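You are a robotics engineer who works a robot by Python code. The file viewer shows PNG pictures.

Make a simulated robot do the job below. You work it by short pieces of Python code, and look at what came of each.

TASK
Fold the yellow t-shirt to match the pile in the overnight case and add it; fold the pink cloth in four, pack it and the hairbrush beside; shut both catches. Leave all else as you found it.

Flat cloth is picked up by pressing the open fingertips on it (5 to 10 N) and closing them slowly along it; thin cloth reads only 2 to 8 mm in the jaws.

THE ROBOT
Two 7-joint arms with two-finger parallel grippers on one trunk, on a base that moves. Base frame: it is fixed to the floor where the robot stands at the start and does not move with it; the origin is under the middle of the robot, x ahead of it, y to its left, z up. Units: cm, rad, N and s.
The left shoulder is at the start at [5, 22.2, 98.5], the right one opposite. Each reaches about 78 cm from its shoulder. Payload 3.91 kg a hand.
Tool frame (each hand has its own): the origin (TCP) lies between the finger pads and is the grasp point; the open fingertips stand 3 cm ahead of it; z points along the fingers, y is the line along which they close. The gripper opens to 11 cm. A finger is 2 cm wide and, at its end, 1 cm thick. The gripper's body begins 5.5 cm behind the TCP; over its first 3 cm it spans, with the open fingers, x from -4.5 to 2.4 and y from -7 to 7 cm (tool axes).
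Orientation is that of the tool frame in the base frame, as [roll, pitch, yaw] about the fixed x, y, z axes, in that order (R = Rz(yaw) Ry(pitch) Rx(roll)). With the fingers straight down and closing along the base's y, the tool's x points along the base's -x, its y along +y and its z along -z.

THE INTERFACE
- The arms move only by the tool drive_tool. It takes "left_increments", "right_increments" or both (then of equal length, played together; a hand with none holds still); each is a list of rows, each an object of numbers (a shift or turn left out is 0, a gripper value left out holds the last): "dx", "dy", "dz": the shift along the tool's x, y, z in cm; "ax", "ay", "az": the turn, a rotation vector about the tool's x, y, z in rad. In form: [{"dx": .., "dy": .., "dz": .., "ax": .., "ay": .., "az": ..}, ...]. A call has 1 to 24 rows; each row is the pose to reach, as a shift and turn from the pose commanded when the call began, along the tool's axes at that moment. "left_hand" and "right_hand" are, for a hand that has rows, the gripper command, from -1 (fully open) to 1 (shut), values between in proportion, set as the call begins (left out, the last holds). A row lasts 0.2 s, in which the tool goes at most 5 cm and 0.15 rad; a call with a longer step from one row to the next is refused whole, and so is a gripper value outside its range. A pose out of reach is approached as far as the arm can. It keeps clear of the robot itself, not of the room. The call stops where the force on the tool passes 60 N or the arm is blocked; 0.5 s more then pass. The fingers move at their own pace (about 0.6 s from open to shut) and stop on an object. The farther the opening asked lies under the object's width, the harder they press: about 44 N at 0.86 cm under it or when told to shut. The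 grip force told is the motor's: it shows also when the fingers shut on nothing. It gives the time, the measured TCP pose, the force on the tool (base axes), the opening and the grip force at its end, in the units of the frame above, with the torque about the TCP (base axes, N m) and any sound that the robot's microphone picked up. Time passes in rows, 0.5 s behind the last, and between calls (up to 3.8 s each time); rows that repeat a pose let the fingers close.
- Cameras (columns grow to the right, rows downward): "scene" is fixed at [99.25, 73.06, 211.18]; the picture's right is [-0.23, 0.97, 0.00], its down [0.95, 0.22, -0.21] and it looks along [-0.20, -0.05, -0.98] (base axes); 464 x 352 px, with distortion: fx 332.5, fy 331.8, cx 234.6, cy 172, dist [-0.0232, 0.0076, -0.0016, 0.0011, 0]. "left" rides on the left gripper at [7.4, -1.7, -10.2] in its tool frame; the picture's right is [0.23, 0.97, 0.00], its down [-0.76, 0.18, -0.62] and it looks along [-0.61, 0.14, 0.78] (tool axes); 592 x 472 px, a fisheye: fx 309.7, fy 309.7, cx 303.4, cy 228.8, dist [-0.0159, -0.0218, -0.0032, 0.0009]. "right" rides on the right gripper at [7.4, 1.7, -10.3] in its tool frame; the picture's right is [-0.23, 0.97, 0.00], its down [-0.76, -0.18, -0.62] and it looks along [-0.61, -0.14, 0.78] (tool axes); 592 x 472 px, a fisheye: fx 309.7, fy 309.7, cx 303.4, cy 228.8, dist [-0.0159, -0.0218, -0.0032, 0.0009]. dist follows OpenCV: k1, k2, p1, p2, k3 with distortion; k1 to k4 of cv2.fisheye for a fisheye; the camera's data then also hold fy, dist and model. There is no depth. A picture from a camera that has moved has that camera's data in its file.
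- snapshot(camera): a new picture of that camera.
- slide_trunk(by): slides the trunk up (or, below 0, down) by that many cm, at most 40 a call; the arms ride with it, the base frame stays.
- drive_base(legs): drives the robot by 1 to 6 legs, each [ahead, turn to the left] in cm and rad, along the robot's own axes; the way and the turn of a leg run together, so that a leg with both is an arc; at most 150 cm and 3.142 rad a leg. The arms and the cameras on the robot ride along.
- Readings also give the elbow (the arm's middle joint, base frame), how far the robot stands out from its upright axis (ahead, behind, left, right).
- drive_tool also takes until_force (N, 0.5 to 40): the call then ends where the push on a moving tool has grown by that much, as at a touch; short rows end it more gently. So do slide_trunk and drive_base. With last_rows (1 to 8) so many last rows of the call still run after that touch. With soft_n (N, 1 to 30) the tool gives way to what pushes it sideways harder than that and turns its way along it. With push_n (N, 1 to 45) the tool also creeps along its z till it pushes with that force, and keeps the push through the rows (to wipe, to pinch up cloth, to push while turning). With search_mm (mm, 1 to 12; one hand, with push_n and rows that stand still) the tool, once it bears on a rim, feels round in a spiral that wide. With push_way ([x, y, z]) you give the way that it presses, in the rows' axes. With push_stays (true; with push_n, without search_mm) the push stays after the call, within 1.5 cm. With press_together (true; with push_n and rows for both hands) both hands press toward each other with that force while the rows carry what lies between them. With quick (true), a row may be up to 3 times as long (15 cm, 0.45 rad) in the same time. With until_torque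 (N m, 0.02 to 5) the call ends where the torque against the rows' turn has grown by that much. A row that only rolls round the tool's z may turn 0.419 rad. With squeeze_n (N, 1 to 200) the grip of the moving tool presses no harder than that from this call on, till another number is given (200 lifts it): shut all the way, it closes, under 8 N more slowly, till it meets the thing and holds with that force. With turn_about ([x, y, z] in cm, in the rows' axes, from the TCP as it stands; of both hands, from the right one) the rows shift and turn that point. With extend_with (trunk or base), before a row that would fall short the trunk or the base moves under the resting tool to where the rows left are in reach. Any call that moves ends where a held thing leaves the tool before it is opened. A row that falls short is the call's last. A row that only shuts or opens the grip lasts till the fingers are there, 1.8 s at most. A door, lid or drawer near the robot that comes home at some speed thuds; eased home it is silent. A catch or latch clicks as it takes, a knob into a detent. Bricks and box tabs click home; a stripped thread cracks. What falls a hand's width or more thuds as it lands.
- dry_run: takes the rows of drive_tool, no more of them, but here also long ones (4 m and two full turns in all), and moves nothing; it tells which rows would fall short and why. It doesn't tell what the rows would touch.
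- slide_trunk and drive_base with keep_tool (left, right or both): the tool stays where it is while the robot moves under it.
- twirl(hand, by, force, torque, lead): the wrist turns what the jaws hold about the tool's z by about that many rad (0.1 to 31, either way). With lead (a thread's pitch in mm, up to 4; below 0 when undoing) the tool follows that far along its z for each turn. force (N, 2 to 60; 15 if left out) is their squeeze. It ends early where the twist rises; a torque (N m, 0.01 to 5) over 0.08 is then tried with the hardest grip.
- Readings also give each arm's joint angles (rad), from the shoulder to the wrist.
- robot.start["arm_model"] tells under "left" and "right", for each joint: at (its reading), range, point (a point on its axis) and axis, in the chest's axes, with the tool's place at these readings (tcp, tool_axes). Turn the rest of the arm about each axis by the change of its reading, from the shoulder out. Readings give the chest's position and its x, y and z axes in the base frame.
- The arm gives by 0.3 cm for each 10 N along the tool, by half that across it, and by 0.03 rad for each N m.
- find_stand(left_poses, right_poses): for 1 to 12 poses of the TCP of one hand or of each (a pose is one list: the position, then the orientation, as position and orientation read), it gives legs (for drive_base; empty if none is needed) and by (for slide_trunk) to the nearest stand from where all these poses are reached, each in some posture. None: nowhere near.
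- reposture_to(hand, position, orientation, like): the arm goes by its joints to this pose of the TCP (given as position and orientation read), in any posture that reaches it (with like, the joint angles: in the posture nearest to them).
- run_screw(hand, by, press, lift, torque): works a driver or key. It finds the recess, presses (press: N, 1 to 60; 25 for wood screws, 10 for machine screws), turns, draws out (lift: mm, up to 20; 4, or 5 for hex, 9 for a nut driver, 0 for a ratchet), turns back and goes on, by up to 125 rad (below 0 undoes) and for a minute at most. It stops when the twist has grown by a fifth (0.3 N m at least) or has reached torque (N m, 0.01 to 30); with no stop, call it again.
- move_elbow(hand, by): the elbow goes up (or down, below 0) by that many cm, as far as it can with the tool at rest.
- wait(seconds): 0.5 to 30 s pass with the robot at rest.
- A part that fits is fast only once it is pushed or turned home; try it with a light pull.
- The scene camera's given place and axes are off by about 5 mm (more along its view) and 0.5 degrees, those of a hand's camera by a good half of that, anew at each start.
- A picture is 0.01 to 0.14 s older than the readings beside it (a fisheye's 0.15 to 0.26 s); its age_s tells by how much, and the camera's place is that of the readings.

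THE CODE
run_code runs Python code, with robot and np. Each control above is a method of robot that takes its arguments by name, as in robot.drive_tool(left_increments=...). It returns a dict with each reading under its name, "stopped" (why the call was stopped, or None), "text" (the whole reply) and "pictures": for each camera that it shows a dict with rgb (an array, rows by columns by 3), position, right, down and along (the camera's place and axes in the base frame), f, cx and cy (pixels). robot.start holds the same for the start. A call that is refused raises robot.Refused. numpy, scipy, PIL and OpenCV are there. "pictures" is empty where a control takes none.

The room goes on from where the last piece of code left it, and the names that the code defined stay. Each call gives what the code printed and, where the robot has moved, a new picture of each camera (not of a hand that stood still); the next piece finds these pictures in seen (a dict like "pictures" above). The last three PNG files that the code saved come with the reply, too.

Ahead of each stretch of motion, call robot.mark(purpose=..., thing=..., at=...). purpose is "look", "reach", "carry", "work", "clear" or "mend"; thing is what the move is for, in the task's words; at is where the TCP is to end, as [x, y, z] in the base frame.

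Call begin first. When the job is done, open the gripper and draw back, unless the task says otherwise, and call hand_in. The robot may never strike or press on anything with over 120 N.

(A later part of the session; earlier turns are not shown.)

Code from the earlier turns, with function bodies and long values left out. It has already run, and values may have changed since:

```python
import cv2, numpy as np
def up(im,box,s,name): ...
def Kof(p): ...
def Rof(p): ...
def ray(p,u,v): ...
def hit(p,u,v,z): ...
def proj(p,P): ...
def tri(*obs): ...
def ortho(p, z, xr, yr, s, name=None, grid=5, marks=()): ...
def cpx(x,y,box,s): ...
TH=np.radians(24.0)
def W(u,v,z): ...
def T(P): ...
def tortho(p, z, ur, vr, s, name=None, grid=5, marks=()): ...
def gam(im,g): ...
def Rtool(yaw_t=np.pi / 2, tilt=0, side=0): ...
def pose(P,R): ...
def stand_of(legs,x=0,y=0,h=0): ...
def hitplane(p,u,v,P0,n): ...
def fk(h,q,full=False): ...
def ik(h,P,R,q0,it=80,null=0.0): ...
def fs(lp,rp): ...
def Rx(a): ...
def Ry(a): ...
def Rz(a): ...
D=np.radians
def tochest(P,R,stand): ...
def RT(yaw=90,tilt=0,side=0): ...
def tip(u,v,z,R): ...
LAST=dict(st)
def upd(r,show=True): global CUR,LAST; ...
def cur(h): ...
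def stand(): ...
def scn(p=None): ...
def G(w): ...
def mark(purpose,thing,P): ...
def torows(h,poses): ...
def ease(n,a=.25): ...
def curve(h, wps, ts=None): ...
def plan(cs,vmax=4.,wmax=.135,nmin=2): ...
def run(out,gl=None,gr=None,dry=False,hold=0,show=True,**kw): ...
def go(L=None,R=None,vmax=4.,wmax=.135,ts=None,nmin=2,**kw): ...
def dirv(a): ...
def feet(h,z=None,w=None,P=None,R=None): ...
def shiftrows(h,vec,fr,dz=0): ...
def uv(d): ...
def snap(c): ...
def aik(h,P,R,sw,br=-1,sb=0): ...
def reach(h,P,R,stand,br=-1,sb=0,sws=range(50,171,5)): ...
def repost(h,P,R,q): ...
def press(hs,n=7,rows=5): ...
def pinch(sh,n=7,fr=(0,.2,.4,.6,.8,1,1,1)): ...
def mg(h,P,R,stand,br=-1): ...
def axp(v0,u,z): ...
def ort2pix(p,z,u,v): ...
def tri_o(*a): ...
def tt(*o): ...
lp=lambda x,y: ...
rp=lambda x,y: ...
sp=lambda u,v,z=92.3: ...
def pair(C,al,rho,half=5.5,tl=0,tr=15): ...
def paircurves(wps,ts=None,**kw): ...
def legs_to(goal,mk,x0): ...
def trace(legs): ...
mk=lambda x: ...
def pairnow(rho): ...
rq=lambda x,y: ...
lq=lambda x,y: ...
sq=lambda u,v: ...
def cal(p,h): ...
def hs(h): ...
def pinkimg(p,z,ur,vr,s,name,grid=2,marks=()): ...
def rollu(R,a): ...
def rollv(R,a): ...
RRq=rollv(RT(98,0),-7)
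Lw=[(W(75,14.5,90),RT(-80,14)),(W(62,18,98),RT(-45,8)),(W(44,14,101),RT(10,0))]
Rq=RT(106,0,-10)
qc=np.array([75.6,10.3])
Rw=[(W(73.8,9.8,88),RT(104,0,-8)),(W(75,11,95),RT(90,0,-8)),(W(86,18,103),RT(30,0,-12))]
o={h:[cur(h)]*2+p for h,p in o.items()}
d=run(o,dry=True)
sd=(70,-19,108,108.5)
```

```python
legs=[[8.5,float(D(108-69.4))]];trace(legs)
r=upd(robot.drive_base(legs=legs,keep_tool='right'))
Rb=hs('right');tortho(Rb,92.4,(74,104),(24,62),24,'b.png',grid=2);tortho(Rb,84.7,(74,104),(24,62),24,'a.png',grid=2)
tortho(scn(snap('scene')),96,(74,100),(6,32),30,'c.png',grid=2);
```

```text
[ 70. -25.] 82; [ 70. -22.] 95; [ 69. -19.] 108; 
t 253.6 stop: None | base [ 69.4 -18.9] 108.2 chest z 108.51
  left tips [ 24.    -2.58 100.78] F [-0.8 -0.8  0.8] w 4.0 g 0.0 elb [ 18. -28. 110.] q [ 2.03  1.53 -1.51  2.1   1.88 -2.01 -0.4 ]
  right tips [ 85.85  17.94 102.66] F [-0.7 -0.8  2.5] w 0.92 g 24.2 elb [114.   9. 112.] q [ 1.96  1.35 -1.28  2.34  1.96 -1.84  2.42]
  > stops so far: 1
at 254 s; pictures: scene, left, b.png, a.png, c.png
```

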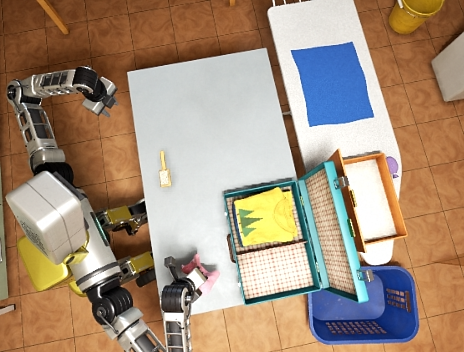

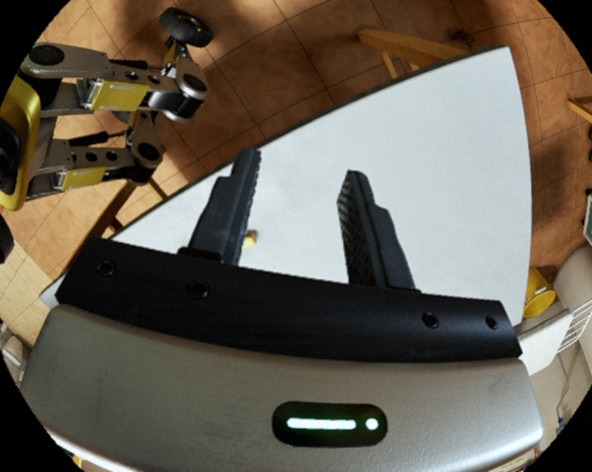

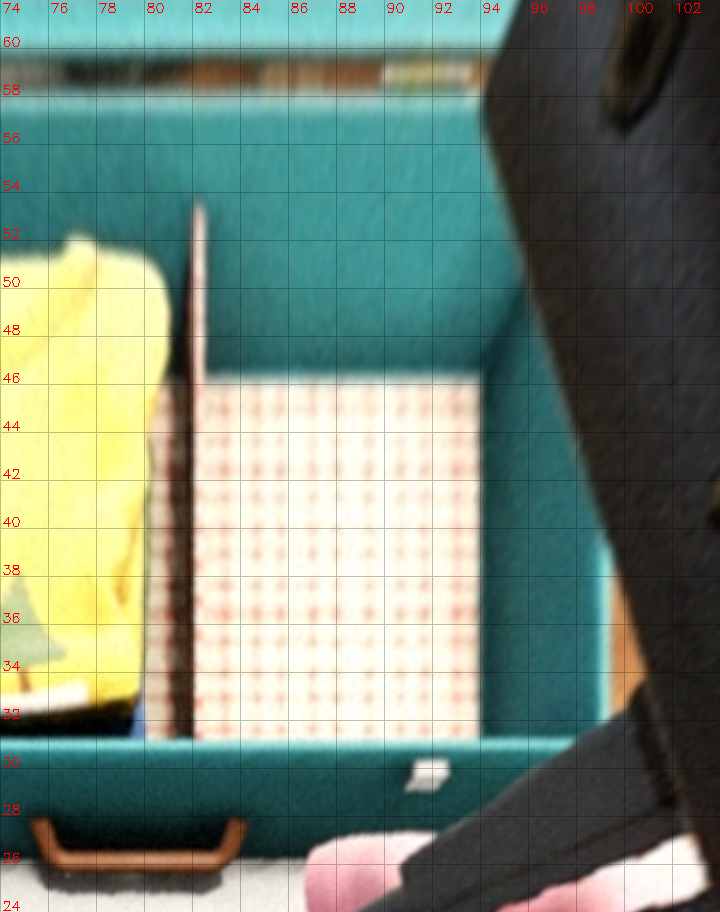

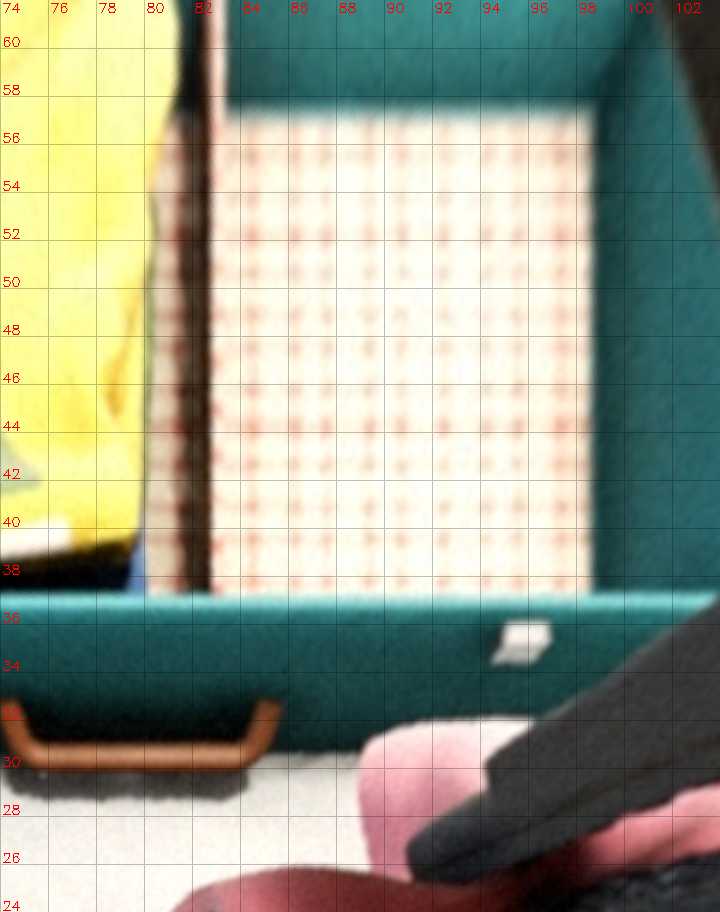

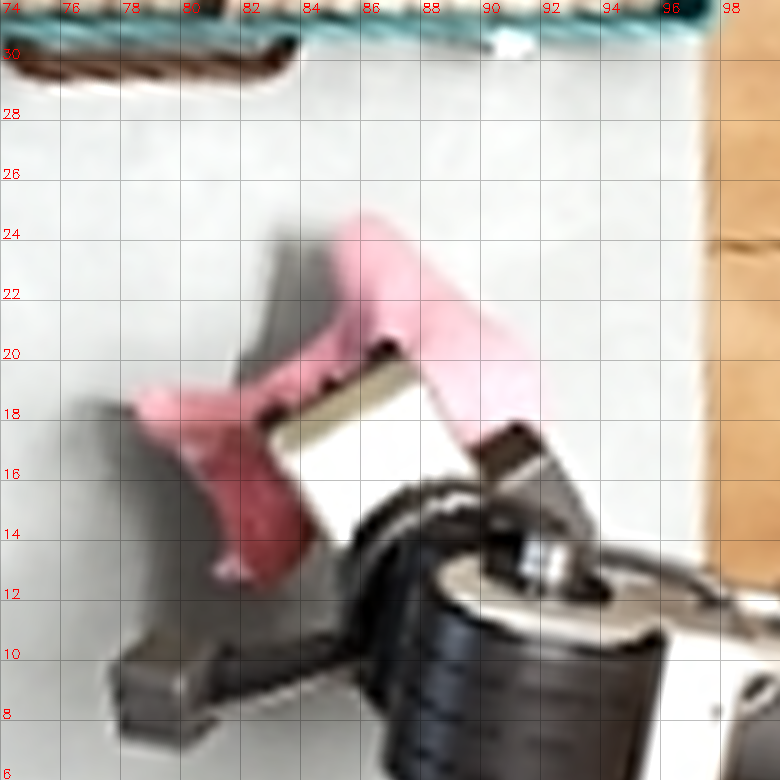

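```python
def RP(ro):return RT(0,0,-ro)
mark('carry','pink cloth',W(90.7,37.2,89))
Rw=[(W(89.5,34,104),RT(8,0,-30)),(W(90.7,48.5,101),RP(48)),(W(90.7,49.5,96),RP(48)),(W(90.7,47.3,91.5),RP(43))]
ts=[.35,.68,.84,1]
d=go(R=Rw,ts=ts,vmax=2.8,wmax=.11,dry=True)
if 'every row' in d['text']:
    r=go(R=Rw,ts=ts,vmax=2.8,wmax=.11)
    tortho(scn(snap('scene')),87,(78,102),(28,60),30,'c.png',grid=2);
```

```text
25 rows: every row is in reach
t 259.7 stop: None | base [ 69.4 -18.9] 108.2 chest z 108.6
  left tips [ 23.98  -2.6  100.79] F [-1.  -0.7  1.5] w 4.0 g 0.0 elb [ 18. -28. 110.] q [ 2.03  1.53 -1.51  2.1   1.87 -2.01 -0.4 ]
  right tips [90.7  47.32 91.52] F [2.1 0.6 1.5] w 0.92 g 23.4 elb [112.  12. 108.] q [ 1.52  1.24 -1.54  1.8   0.92 -1.1   2.6 ]
  > right joints allow a turn about the tool's z of: [0.349, -5.76]
  > stops so far: 1
at 260 s; pictures: scene, right, c.png
```

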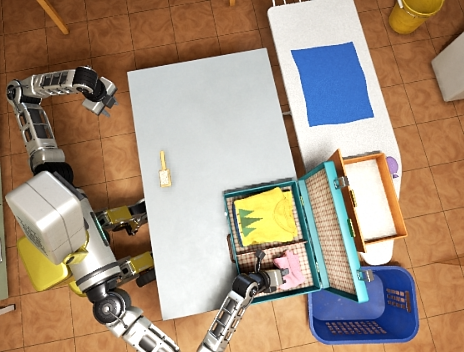

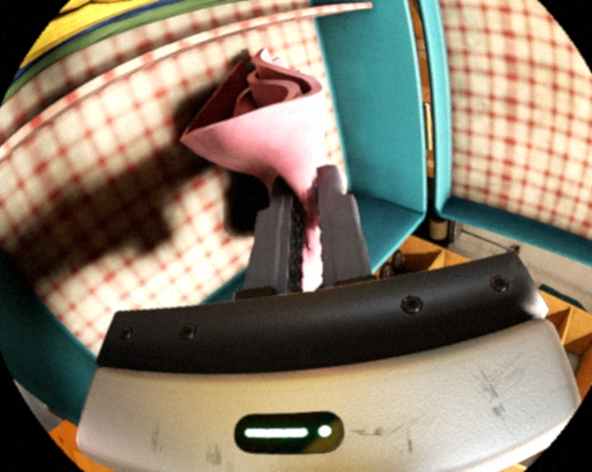

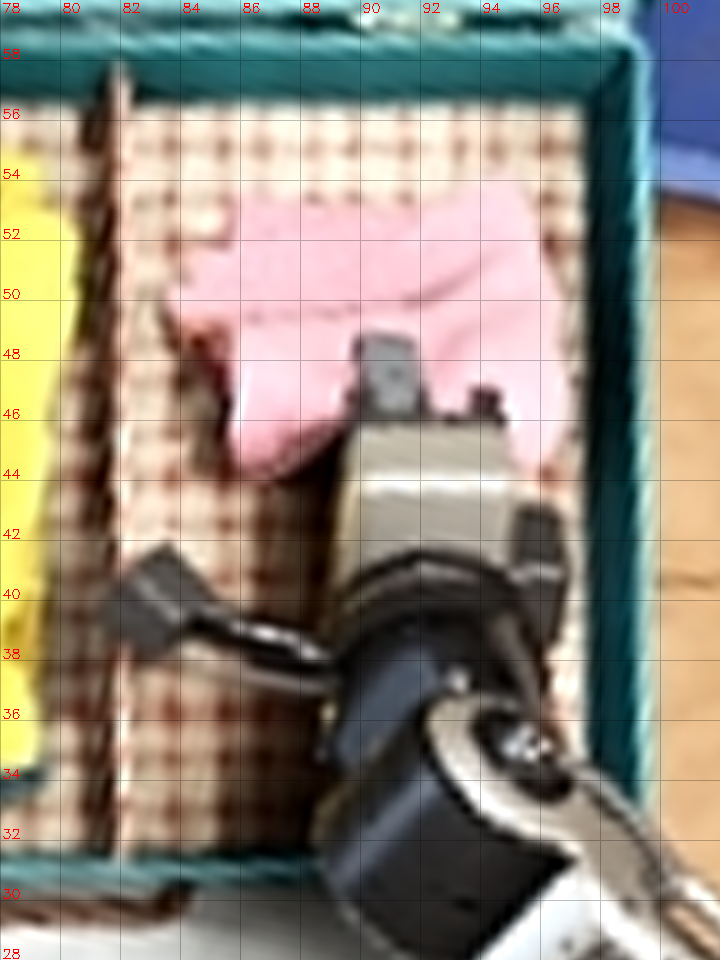

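```python
Rw=[(W(90.6,43.7,88.6),RP(28)),(W(90.5,40.2,86.9),RP(12)),(W(90.5,37.6,86.2),RP(2))]
ts=[.38,.74,1]
d=go(R=Rw,ts=ts,vmax=2.0,wmax=.1,dry=True)
if 'every row' in d['text']:
    r=go(R=Rw,ts=ts,vmax=2.0,wmax=.1)
    tortho(hs('right'),85.5,(78,102),(28,60),30,'c.png',grid=2);
```

```text
10 rows: every row is in reach
t 262.2 stop: None | base [ 69.4 -18.9] 108.2 chest z 108.61
  left tips [ 23.98  -2.6  100.78] F [-1.  -0.8  1.5] w 4.0 g 0.1 elb [ 18. -28. 110.] q [ 2.03  1.54 -1.51  2.1   1.87 -2.01 -0.4 ]
  right tips [90.42 37.62 86.33] F [ 0.2 -0.4  2.7] w 0.9 g 23.4 elb [109.  15. 108.] q [ 1.55  1.12 -1.55  1.57  1.54 -1.55  2.34]
  > right joints allow a turn about the tool's z of: [0.524, -5.236]
  > stops so far: 1
at 262 s; pictures: scene, right, c.png
```

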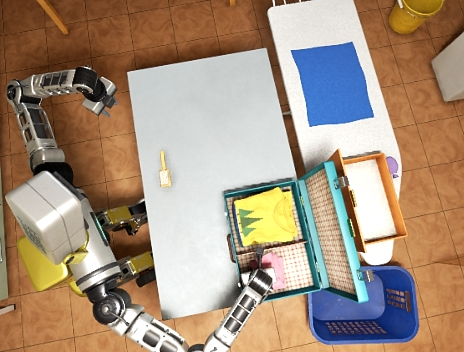

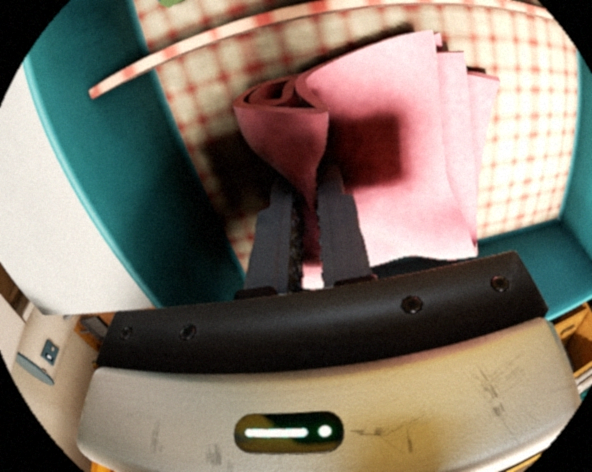

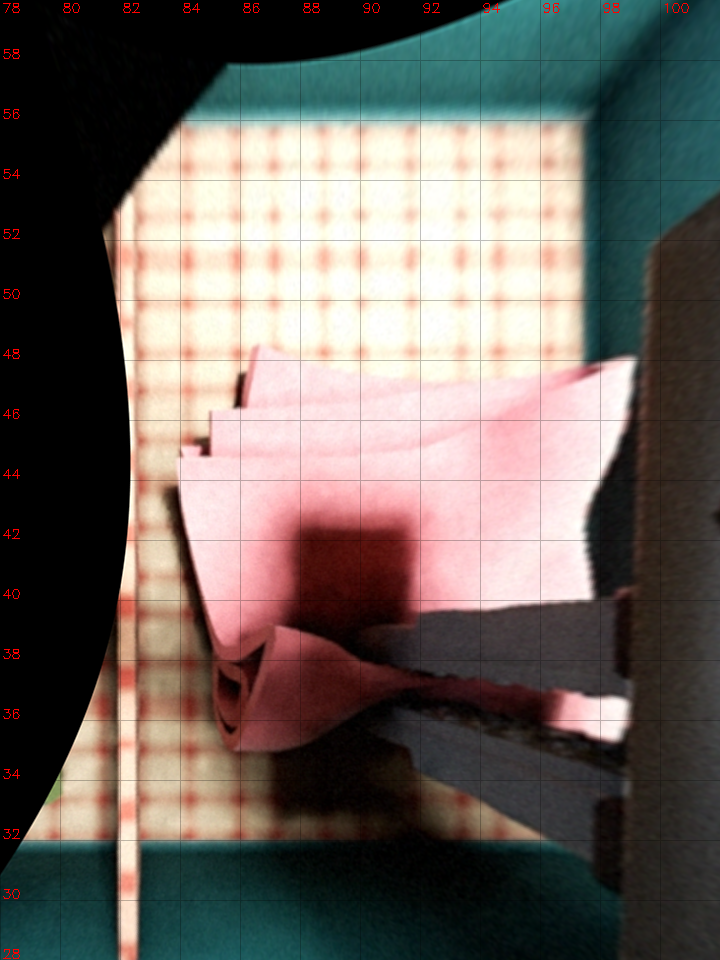

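```python
mark('clear','pink cloth',W(88,34,102))
o=plan({'right':curve('right',[(W(90.4,37.6,85.95),RP(1))])},vmax=1,nmin=2)
run(o,hold=2,gr=5.0,show=False)
r=go(R=[(W(90.4,37.6,90),RP(0)),(W(90,37,98),RT(12))],vmax=2.5)
Rb=hs('right');tortho(Rb,85.7,(78,102),(28,60),30,'c.png',grid=2);
```

```text
t 264.8 stop: None | base [ 69.4 -18.9] 108.2 chest z 108.45
  left tips [ 23.97  -2.59 100.8 ] F [-1.1 -0.7  1.7] w 4.0 g 0.0 elb [ 18. -28. 110.] q [ 2.04  1.53 -1.51  2.1   1.88 -2.01 -0.4 ]
  right tips [89.94 37.07 97.96] F [-0.8 -0.3  0.9] w 5.03 g 0.0 elb [108.  16. 112.] q [ 1.78  1.06 -1.48  1.49  1.65 -1.85  2.12]
  > right joints allow a turn about the tool's z of: [0.873, -5.061]
  > stops so far: 1
at 265 s; pictures: scene, right, c.png
```

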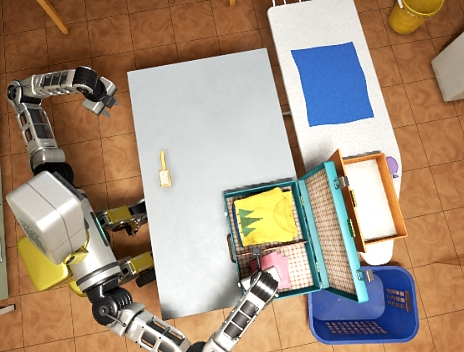

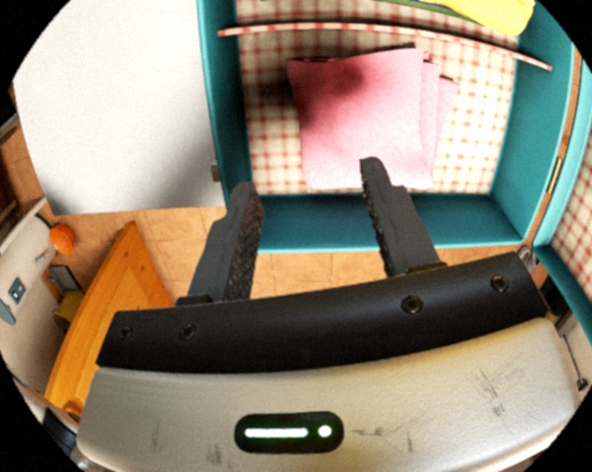

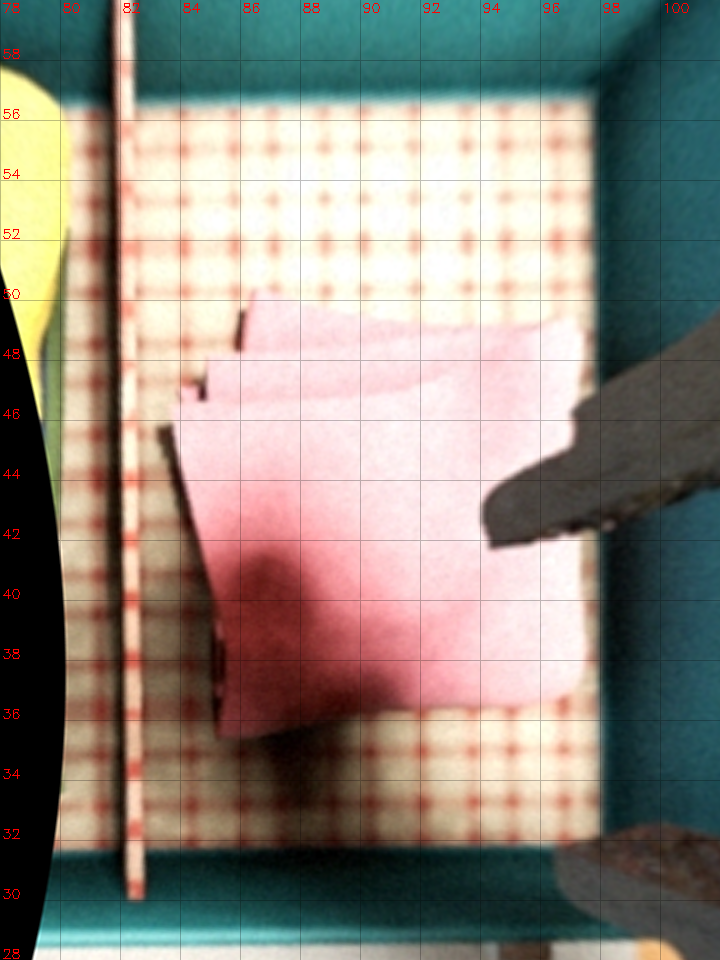

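```python
Sb=scn()
up(gam(Rb['rgb'],1.5),(270,20,480,210),5,'a.png');pinkimg(Sb,85.6,(78,102),(28,60),30,'b.png')
```

```text
at 265 s; pictures: a.png, b.png
```

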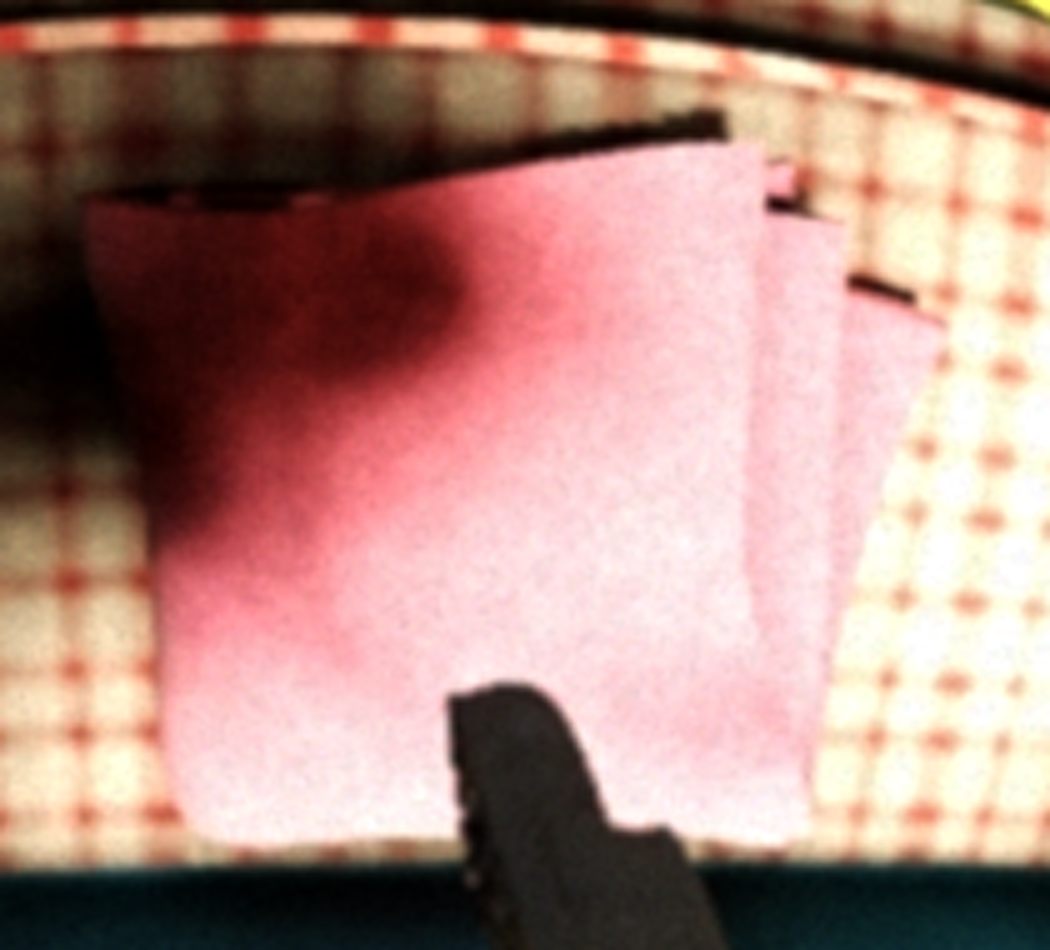

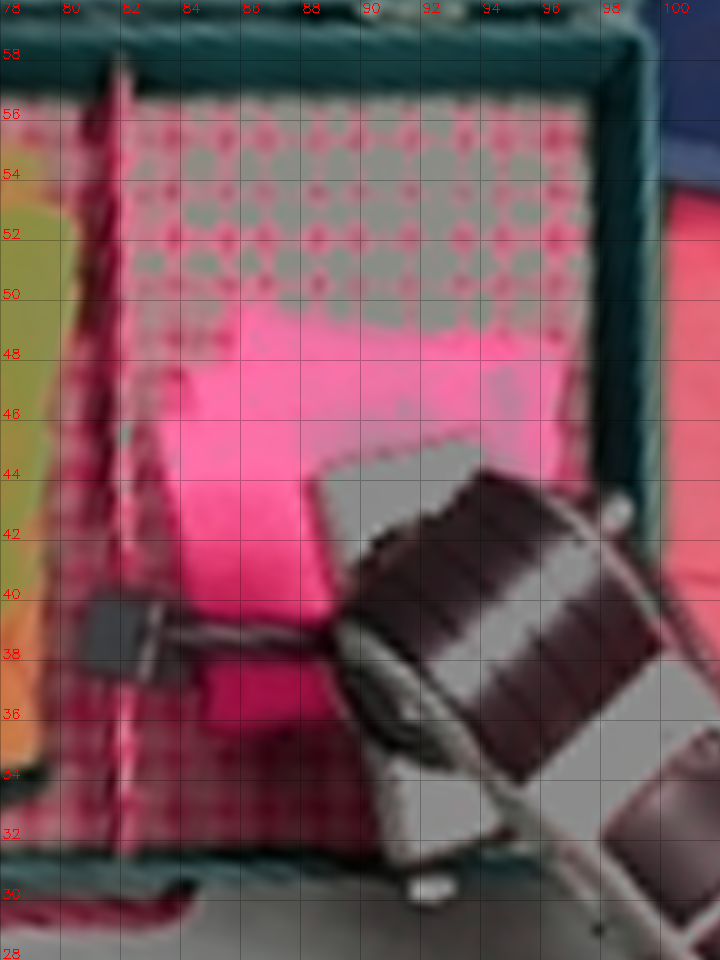

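```python
Rf=RT(151,18,-3.5);print((Rz(-TH)@Rf).round(2))
A=np.array([87.3,49.3]);B=np.array([84.9,45.0]);cf=(A+B)/2+dirv(151)*.95;print(cf)
for c in(cf,cf+[.8,4.7]):print(reach('right',tip(*c,85.3,Rf),Rf,stand()))
mark('mend','pink cloth',W(*cf,88.3))
Rw=[(W(89,43,97),RT(110,10,0)),(W(cf[0]+.8,cf[1]-.4,88.5),Rf)]
d=go(R=Rw,ts=[.7,1],dry=True)
if 'every row' in d['text']:
    r=go(R=Rw,ts=[.7,1],gr=4.0)
    Rb=hs('right');tortho(Rb,85.3,(79,95),(38,56),50,'c.png',grid=1,marks=feet('right',P=W(*cf,85.3),R=Rf));
```

```text
[[ 0.83 -0.47 -0.3 ]
 [-0.46 -0.88  0.1 ]
 [-0.31  0.06 -0.95]]
[85.26911128 47.61056914]
m0.76 L53 sw(50, 130) q[ 1.6  0.9 -1.8  1.   1.9 -1.2 -0.7]
m0.49 L58 sw(50, 140) q[ 1.4  0.6 -1.1  0.5  1.4 -1.5 -0.9]
24 rows: every row is in reach
t 269.9 stop: None | base [ 69.4 -18.9] 108.2 chest z 108.33
  left tips [ 23.97  -2.59 100.78] F [-1.4 -0.6  1.7] w 4.0 g 0.0 elb [ 18. -28. 110.] q [ 2.04  1.53 -1.5   2.1   1.88 -2.01 -0.4 ]
  right tips [86.14 47.13 88.38] F [1.3 1.3 2.2] w 4.0 g 0.1 elb [104.  19. 107.] q [ 1.5   0.9  -1.4   1.06  1.71 -1.43 -0.62]
  > right joints allow a turn about the tool's z of: [3.665, -2.269]
  > stops so far: 1
at 270 s; pictures: scene, right, c.png
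```

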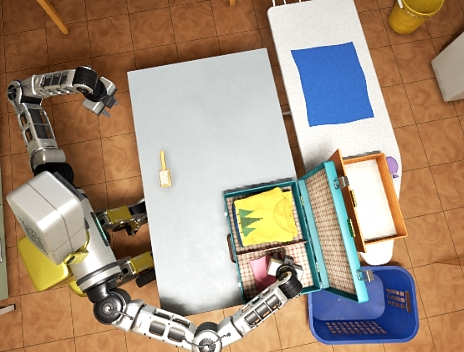

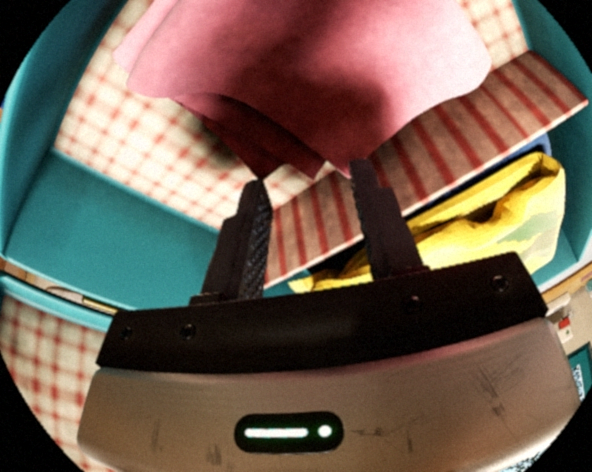

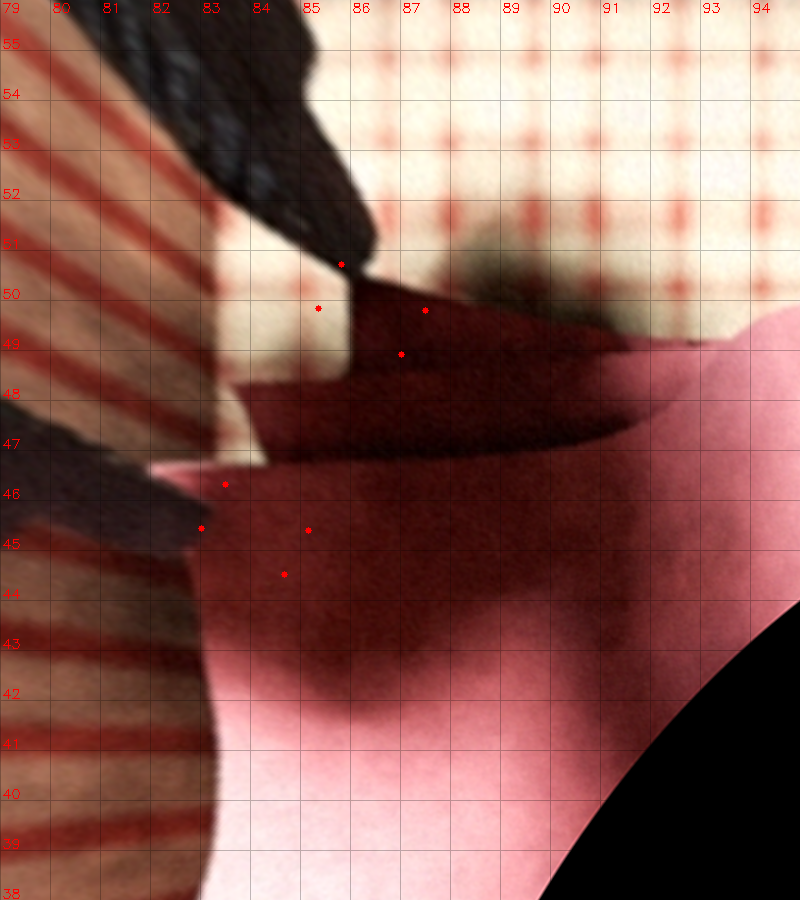

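```python
import inspect
print(cur('right'), cur('left'))
print(stand())
pr=hs('right'); ps=scn()
from PIL import Image
Image.fromarray(pr['rgb']).save('a.png')
up(ps['rgb'],(100,20,400,330),3,'b.png')
```

```text
(array([102.15,  91.91,  91.23]), array([[ 0.94886772, -0.06852937, -0.30814571],
       [-0.08467291, -0.99563307, -0.03931025],
       [-0.30410615,  0.06339183, -0.95052666]])) (array([ 64.64,  21.08, 103.78]), array([[-2.97624142e-01, -9.54674640e-01,  4.02508295e-03],
       [-9.54681031e-01,  2.97629676e-01,  8.40092006e-04],
       [-1.99999867e-03, -3.59263868e-03, -9.99991546e-01]]))
(np.float64(69.35910508418587), np.float64(-18.949127735092766), np.float64(108.23865911619399), 108.33)
at 270 s; pictures: a.png, b.png
```

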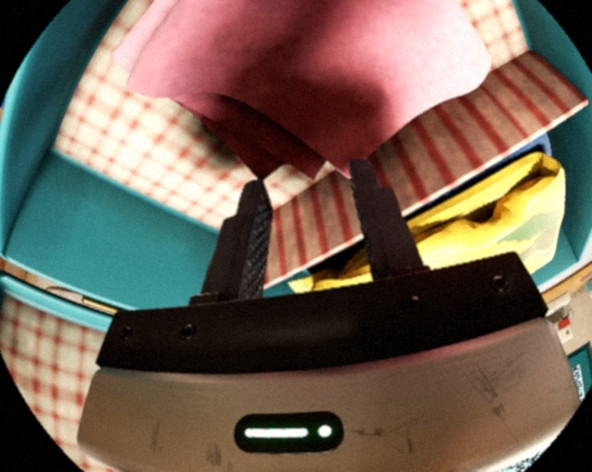

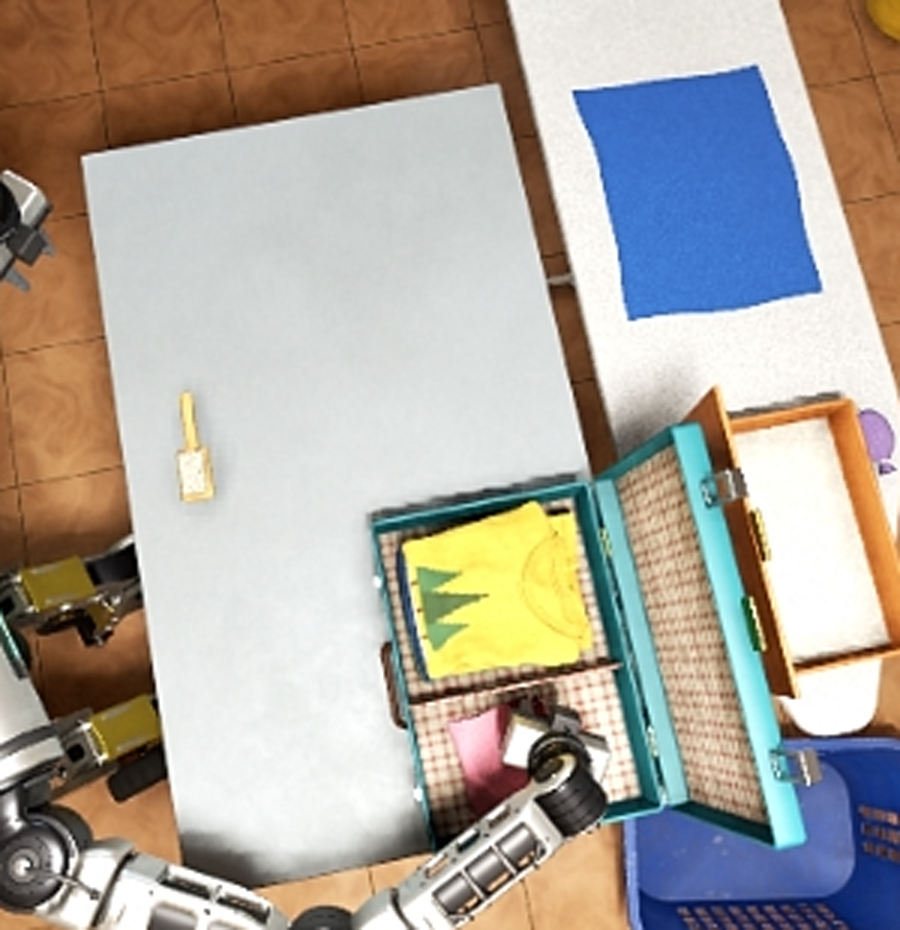

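```python
tortho(pr,85.3,(76,102),(29,60),28,'a.png',grid=2,marks=feet('right'))
up(gam(pr['rgb'],0.6) if True else pr['rgb'],(100,20,480,300),2.6,'b.png')
print(feet('right'))
print(T(pr['position']))
print(LAST['text'][-1500:] if isinstance(LAST,dict) and 'text' in LAST else LAST)
```

```text
[array([86.24494974, 49.35608465]), array([86.71251488, 50.23776731]), array([87.90973817, 48.42950101]), array([88.37730332, 49.31118367]), array([84.37468916, 45.82935401]), array([83.90712402, 44.94767135]), array([86.0394776 , 44.90277037]), array([85.57191246, 44.02108771])]
[95.70341164 41.08951153 98.562329  ]
time_s: 269.9
left_position: [64.64, 21.08, 103.78]
left_orientation: [-3.138, 0.002, -1.873]
left_wrist_force: [-1.0, -1.1, 1.7]
left_moment: [0.19, 0.09, 0.04]
left_grip_width: 4.0
left_grasp_force: 0.0
left_joint angles: [2.037, 1.531, -1.504, 2.098, 1.88, -2.014, -0.398]
left_elbow: [69.0, -4.4, 109.9]
right_position: [102.15, 91.91, 91.23]
right_orientation: [3.075, 0.309, -0.089]
right_wrist_force: [0.7, 1.7, 2.2]
right_moment: [-0.28, 0.09, 0.1]
right_grip_width: 4.0
right_grasp_force: 0.1
right_joint angles: [1.501, 0.904, -1.405, 1.061, 1.709, -1.431, -0.616]
right_elbow: [128.9, 72.9, 107.3]
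right joints allow a turn about the tool's z of: [3.665, -2.269]
trunk travel left (down, up): [-32.7, 15.5]
robot x, y, heading: [112.77, 24.6, 2.308]
stands out: [62.0, 29.0, 58.0, 51.0]
chest position: [112.71, 24.63, 108.33]
chest axes: [[-0.6705, 0.7419, 0.0], [-0.7419, -0.6705, 0.0], [0.0, 0.0, 1.0]]
stops so far: 1
at 270 s; pictures: a.png, b.png
```

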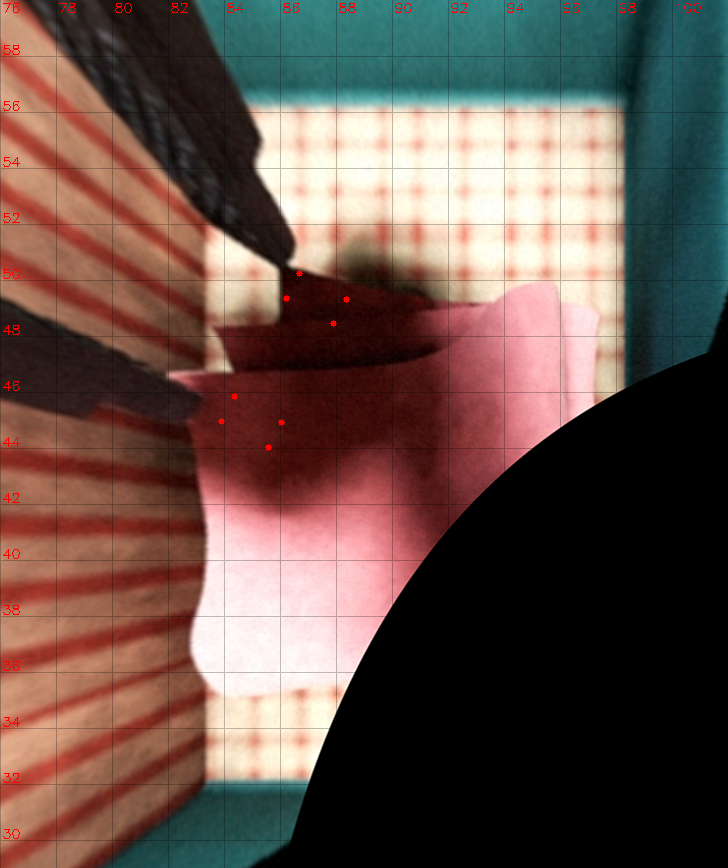

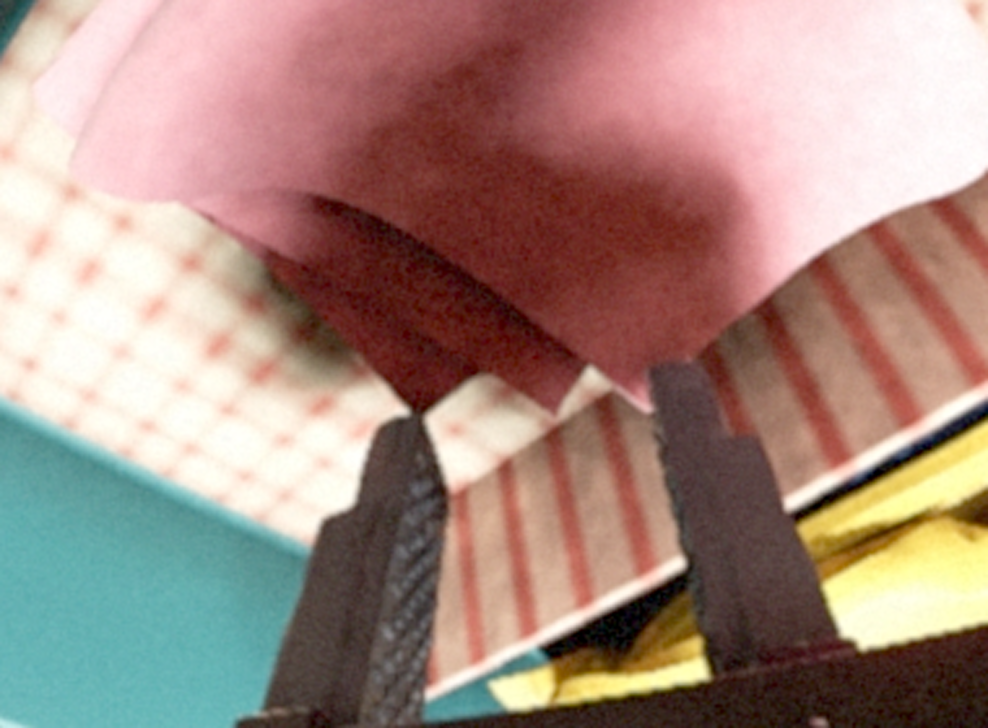

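```python
cf=np.array([85.55,47.7])
print(reach('right',tip(cf[0]+.8,cf[1]+4.3,85.2,Rf),Rf,stand()))
d=go(R=[(W(cf[0],cf[1],85.4),Rf),(W(cf[0]+.8,cf[1]+4.3,85.3),Rf)],dry=True)
print(d['text'][:600])
```

```text
m0.54 L57 sw(50, 135) q[ 1.4  0.7 -1.2  0.6  1.6 -1.4 -0.9]
3 rows: every row is in reach
every row is in reach
at 270 s; pictures: scene
```

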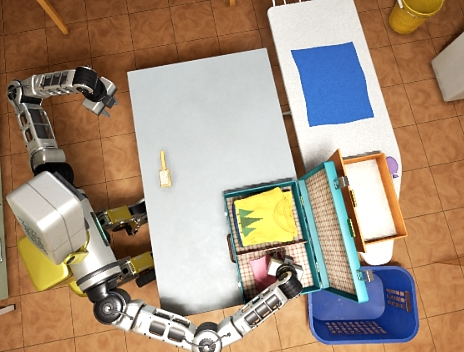

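```python
mark('work','pink cloth',tip(cf[0]+.8,cf[1]+4.0,85.2,Rf))
r=go(R=[(W(cf[0],cf[1],86.8),Rf),(W(cf[0],cf[1],85.5),Rf)],vmax=1.2)
r=press(['right'],5,4)
P,R=cur('right');print(T(P+3*R[:,2]))
pr=hs('right')
tortho(pr,85.3,(76,102),(29,60),28,'a.png',grid=2,marks=feet('right'))
```

```text
t 271.1 stop: None | base [ 69.4 -18.9] 108.2 chest z 108.57
  left tips [ 23.98  -2.61 100.78] F [-1.1 -0.7  1.3] w 4.0 g 0.0 elb [ 18. -28. 110.] q [ 2.03  1.53 -1.51  2.1   1.87 -2.01 -0.4 ]
  right tips [85.56 47.73 85.69] F [ 0.5 -0.   4.3] w 3.99 g 0.1 elb [103.  19. 106.] q [ 1.46  0.88 -1.43  1.03  1.72 -1.35 -0.64]
  > right joints allow a turn about the tool's z of: [3.665, -2.269]
  > stops so far: 1
t 272.1 stop: None | base [ 69.4 -18.9] 108.2 chest z 108.56
  left tips [ 23.97  -2.61 100.78] F [-1.2 -0.8  1.2] w 4.0 g 0.1 elb [ 18. -28. 110.] q [ 2.03  1.53 -1.51  2.1   1.87 -2.01 -0.4 ]
  right tips [85.57 47.72 85.66] F [0.8 0.2 4.1] w 3.99 g 0.1 elb [103.  19. 106.] q [ 1.46  0.88 -1.43  1.03  1.72 -1.35 -0.64]
  > right joints allow a turn about the tool's z of: [3.665, -2.269]
  > stops so far: 1
[85.57045235 47.72110987 85.65863698]
at 272 s; pictures: scene, right, a.png
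```

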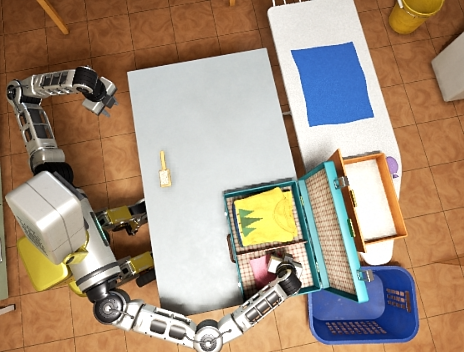

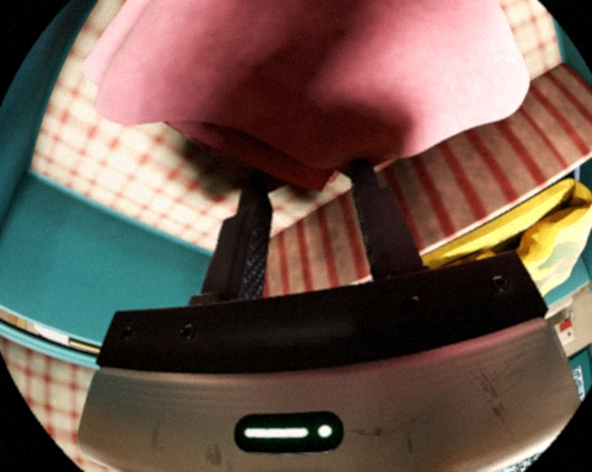

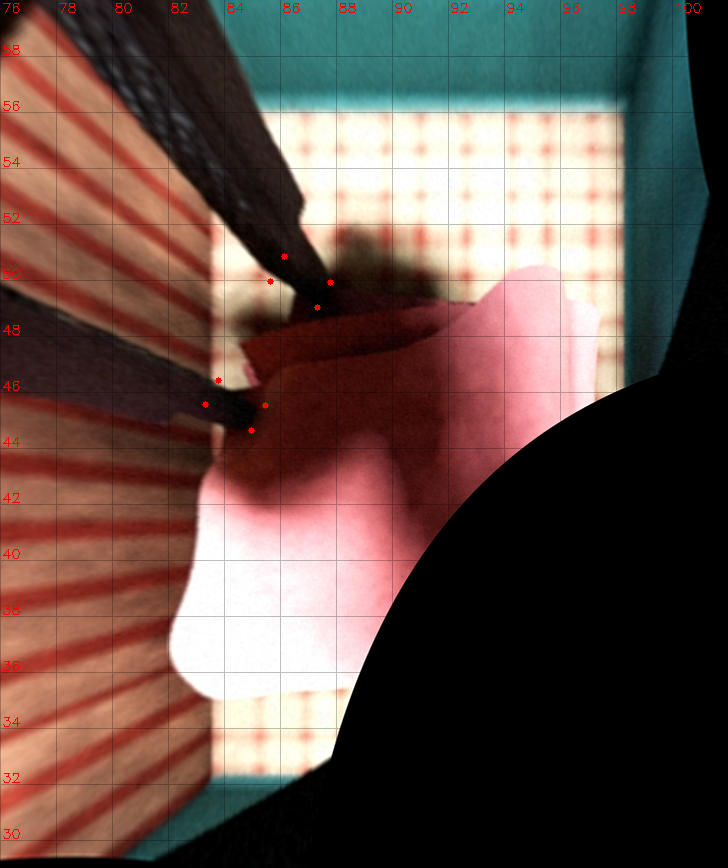

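```python
r=press(['right'],7,3)
r=upd(robot.drive_tool(right_increments=shiftrows('right',uv([.45,2.0]),(.15,.35,.6,.85,1,1)),right_hand=G(2.7),push_n=7,push_stays=True))
pr=hs('right')
tortho(pr,85.3,(76,102),(29,60),28,'a.png',grid=2,marks=feet('right'))
```

```text
t 272.9 stop: None | base [ 69.4 -18.9] 108.2 chest z 108.56
  left tips [ 23.98  -2.63 100.79] F [-1.1 -0.7  1.2] w 4.0 g 0.1 elb [ 18. -28. 110.] q [ 2.03  1.53 -1.51  2.1   1.87 -2.01 -0.4 ]
  right tips [85.47 47.71 85.54] F [ 1.6 -0.9  5.4] w 4.0 g 0.1 elb [103.  19. 106.] q [ 1.45  0.88 -1.43  1.03  1.72 -1.35 -0.64]
  > right joints allow a turn about the tool's z of: [3.665, -2.269]
  > stops so far: 1
t 274.6 stop: None | base [ 69.4 -18.9] 108.2 chest z 108.56
  left tips [ 23.96  -2.64 100.78] F [-1.3 -0.6  1.4] w 4.0 g 0.1 elb [ 18. -28. 110.] q [ 2.03  1.53 -1.51  2.1   1.87 -2.01 -0.4 ]
  right tips [85.85 49.72 85.47] F [-0.1 -1.8  7.4] w 2.62 g 1.0 elb [101.  20. 106.] q [ 1.46  0.79 -1.42  0.84  1.72 -1.38 -0.74]
  > right joints allow a turn about the tool's z of: [3.665, -2.269]
  > stops so far: 1
at 275 s; pictures: scene, right, a.png
```

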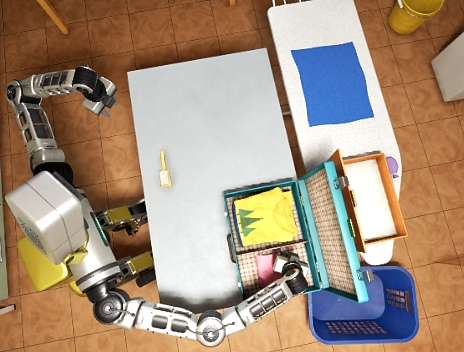

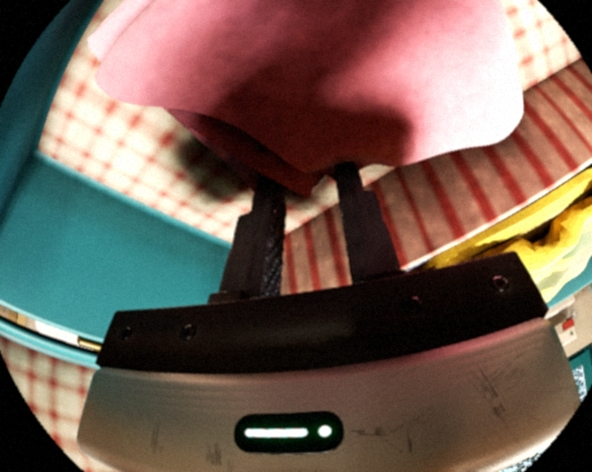

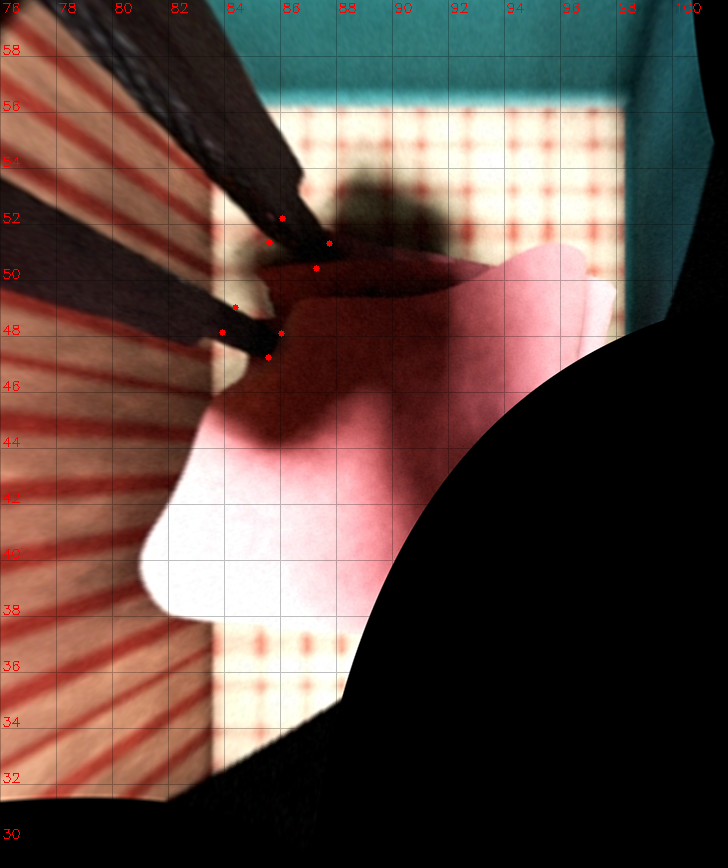

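```python
ps=scn()
tortho(ps,85.5,(76,102),(27,58),24,'a.png',grid=2,marks=feet('right'))
up(gam(pr['rgb'],0.5),(60,0,560,280),2.2,'b.png')
```

```text
at 275 s; pictures: a.png, b.png
```

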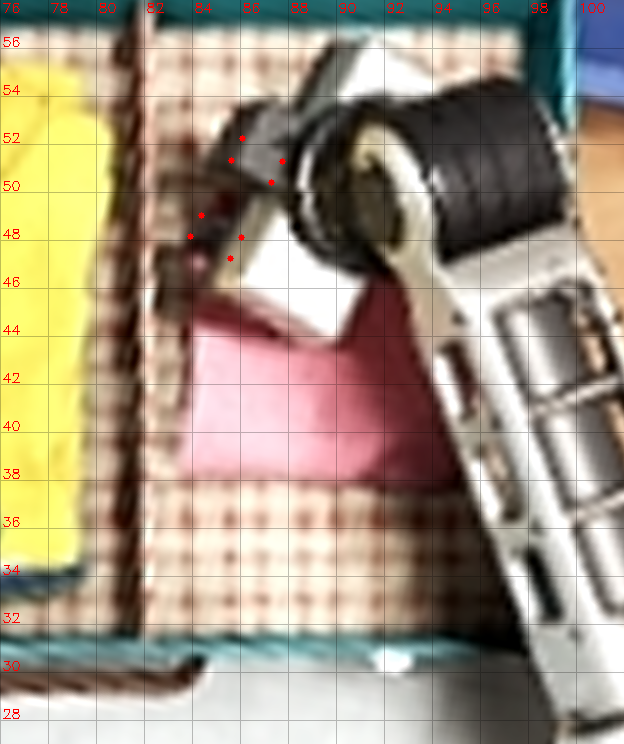

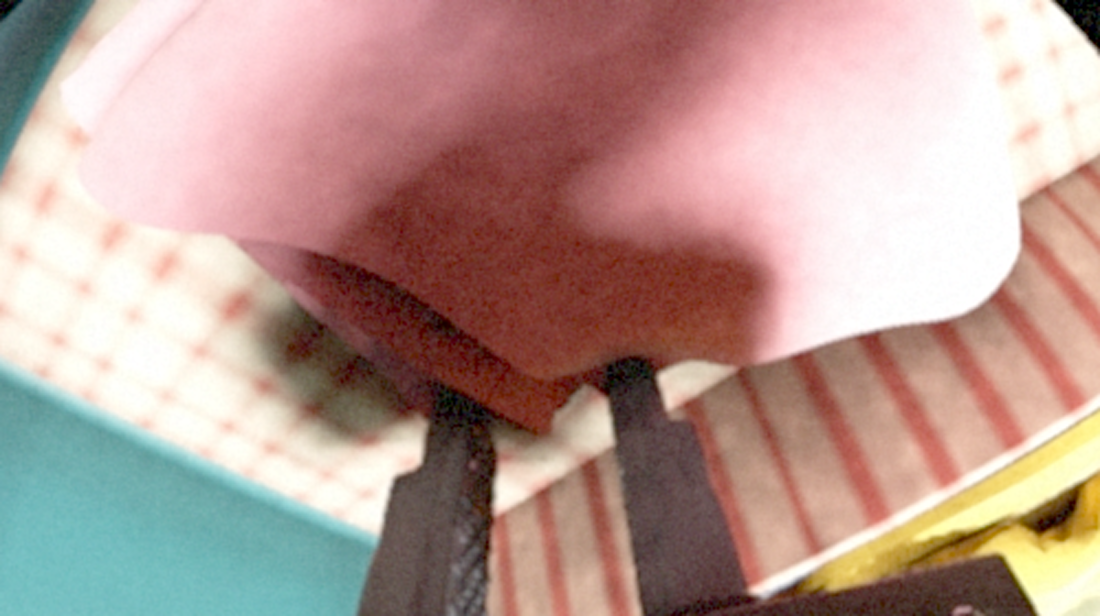

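```python
r=upd(robot.drive_tool(right_increments=shiftrows('right',uv([-.45,1.6]),(.2,.45,.7,.9,1,1)),right_hand=G(1.9),push_n=6,push_stays=True))
pr=hs('right')
tortho(pr,85.3,(76,102),(29,60),28,'a.png',grid=2,marks=feet('right'))
ps=scn()
tortho(ps,85.5,(76,102),(27,58),24,'b.png',grid=2,marks=feet('right'))
```

```text
t 276.3 stop: None | base [ 69.4 -18.9] 108.2 chest z 108.56
  left tips [ 23.98  -2.63 100.8 ] F [-1.2 -0.8  1.3] w 4.0 g 0.1 elb [ 18. -28. 110.] q [ 2.03  1.53 -1.51  2.1   1.88 -2.01 -0.4 ]
  right tips [85.5  51.32 85.53] F [ 0.5 -1.8  3.4] w 1.93 g 0.5 elb [ 98.  21. 106.] q [ 1.47  0.7  -1.41  0.68  1.72 -1.39 -0.81]
  > right joints allow a turn about the tool's z of: [3.84, -2.094]
  > stops so far: 1
at 276 s; pictures: scene, right, a.png, b.png
```

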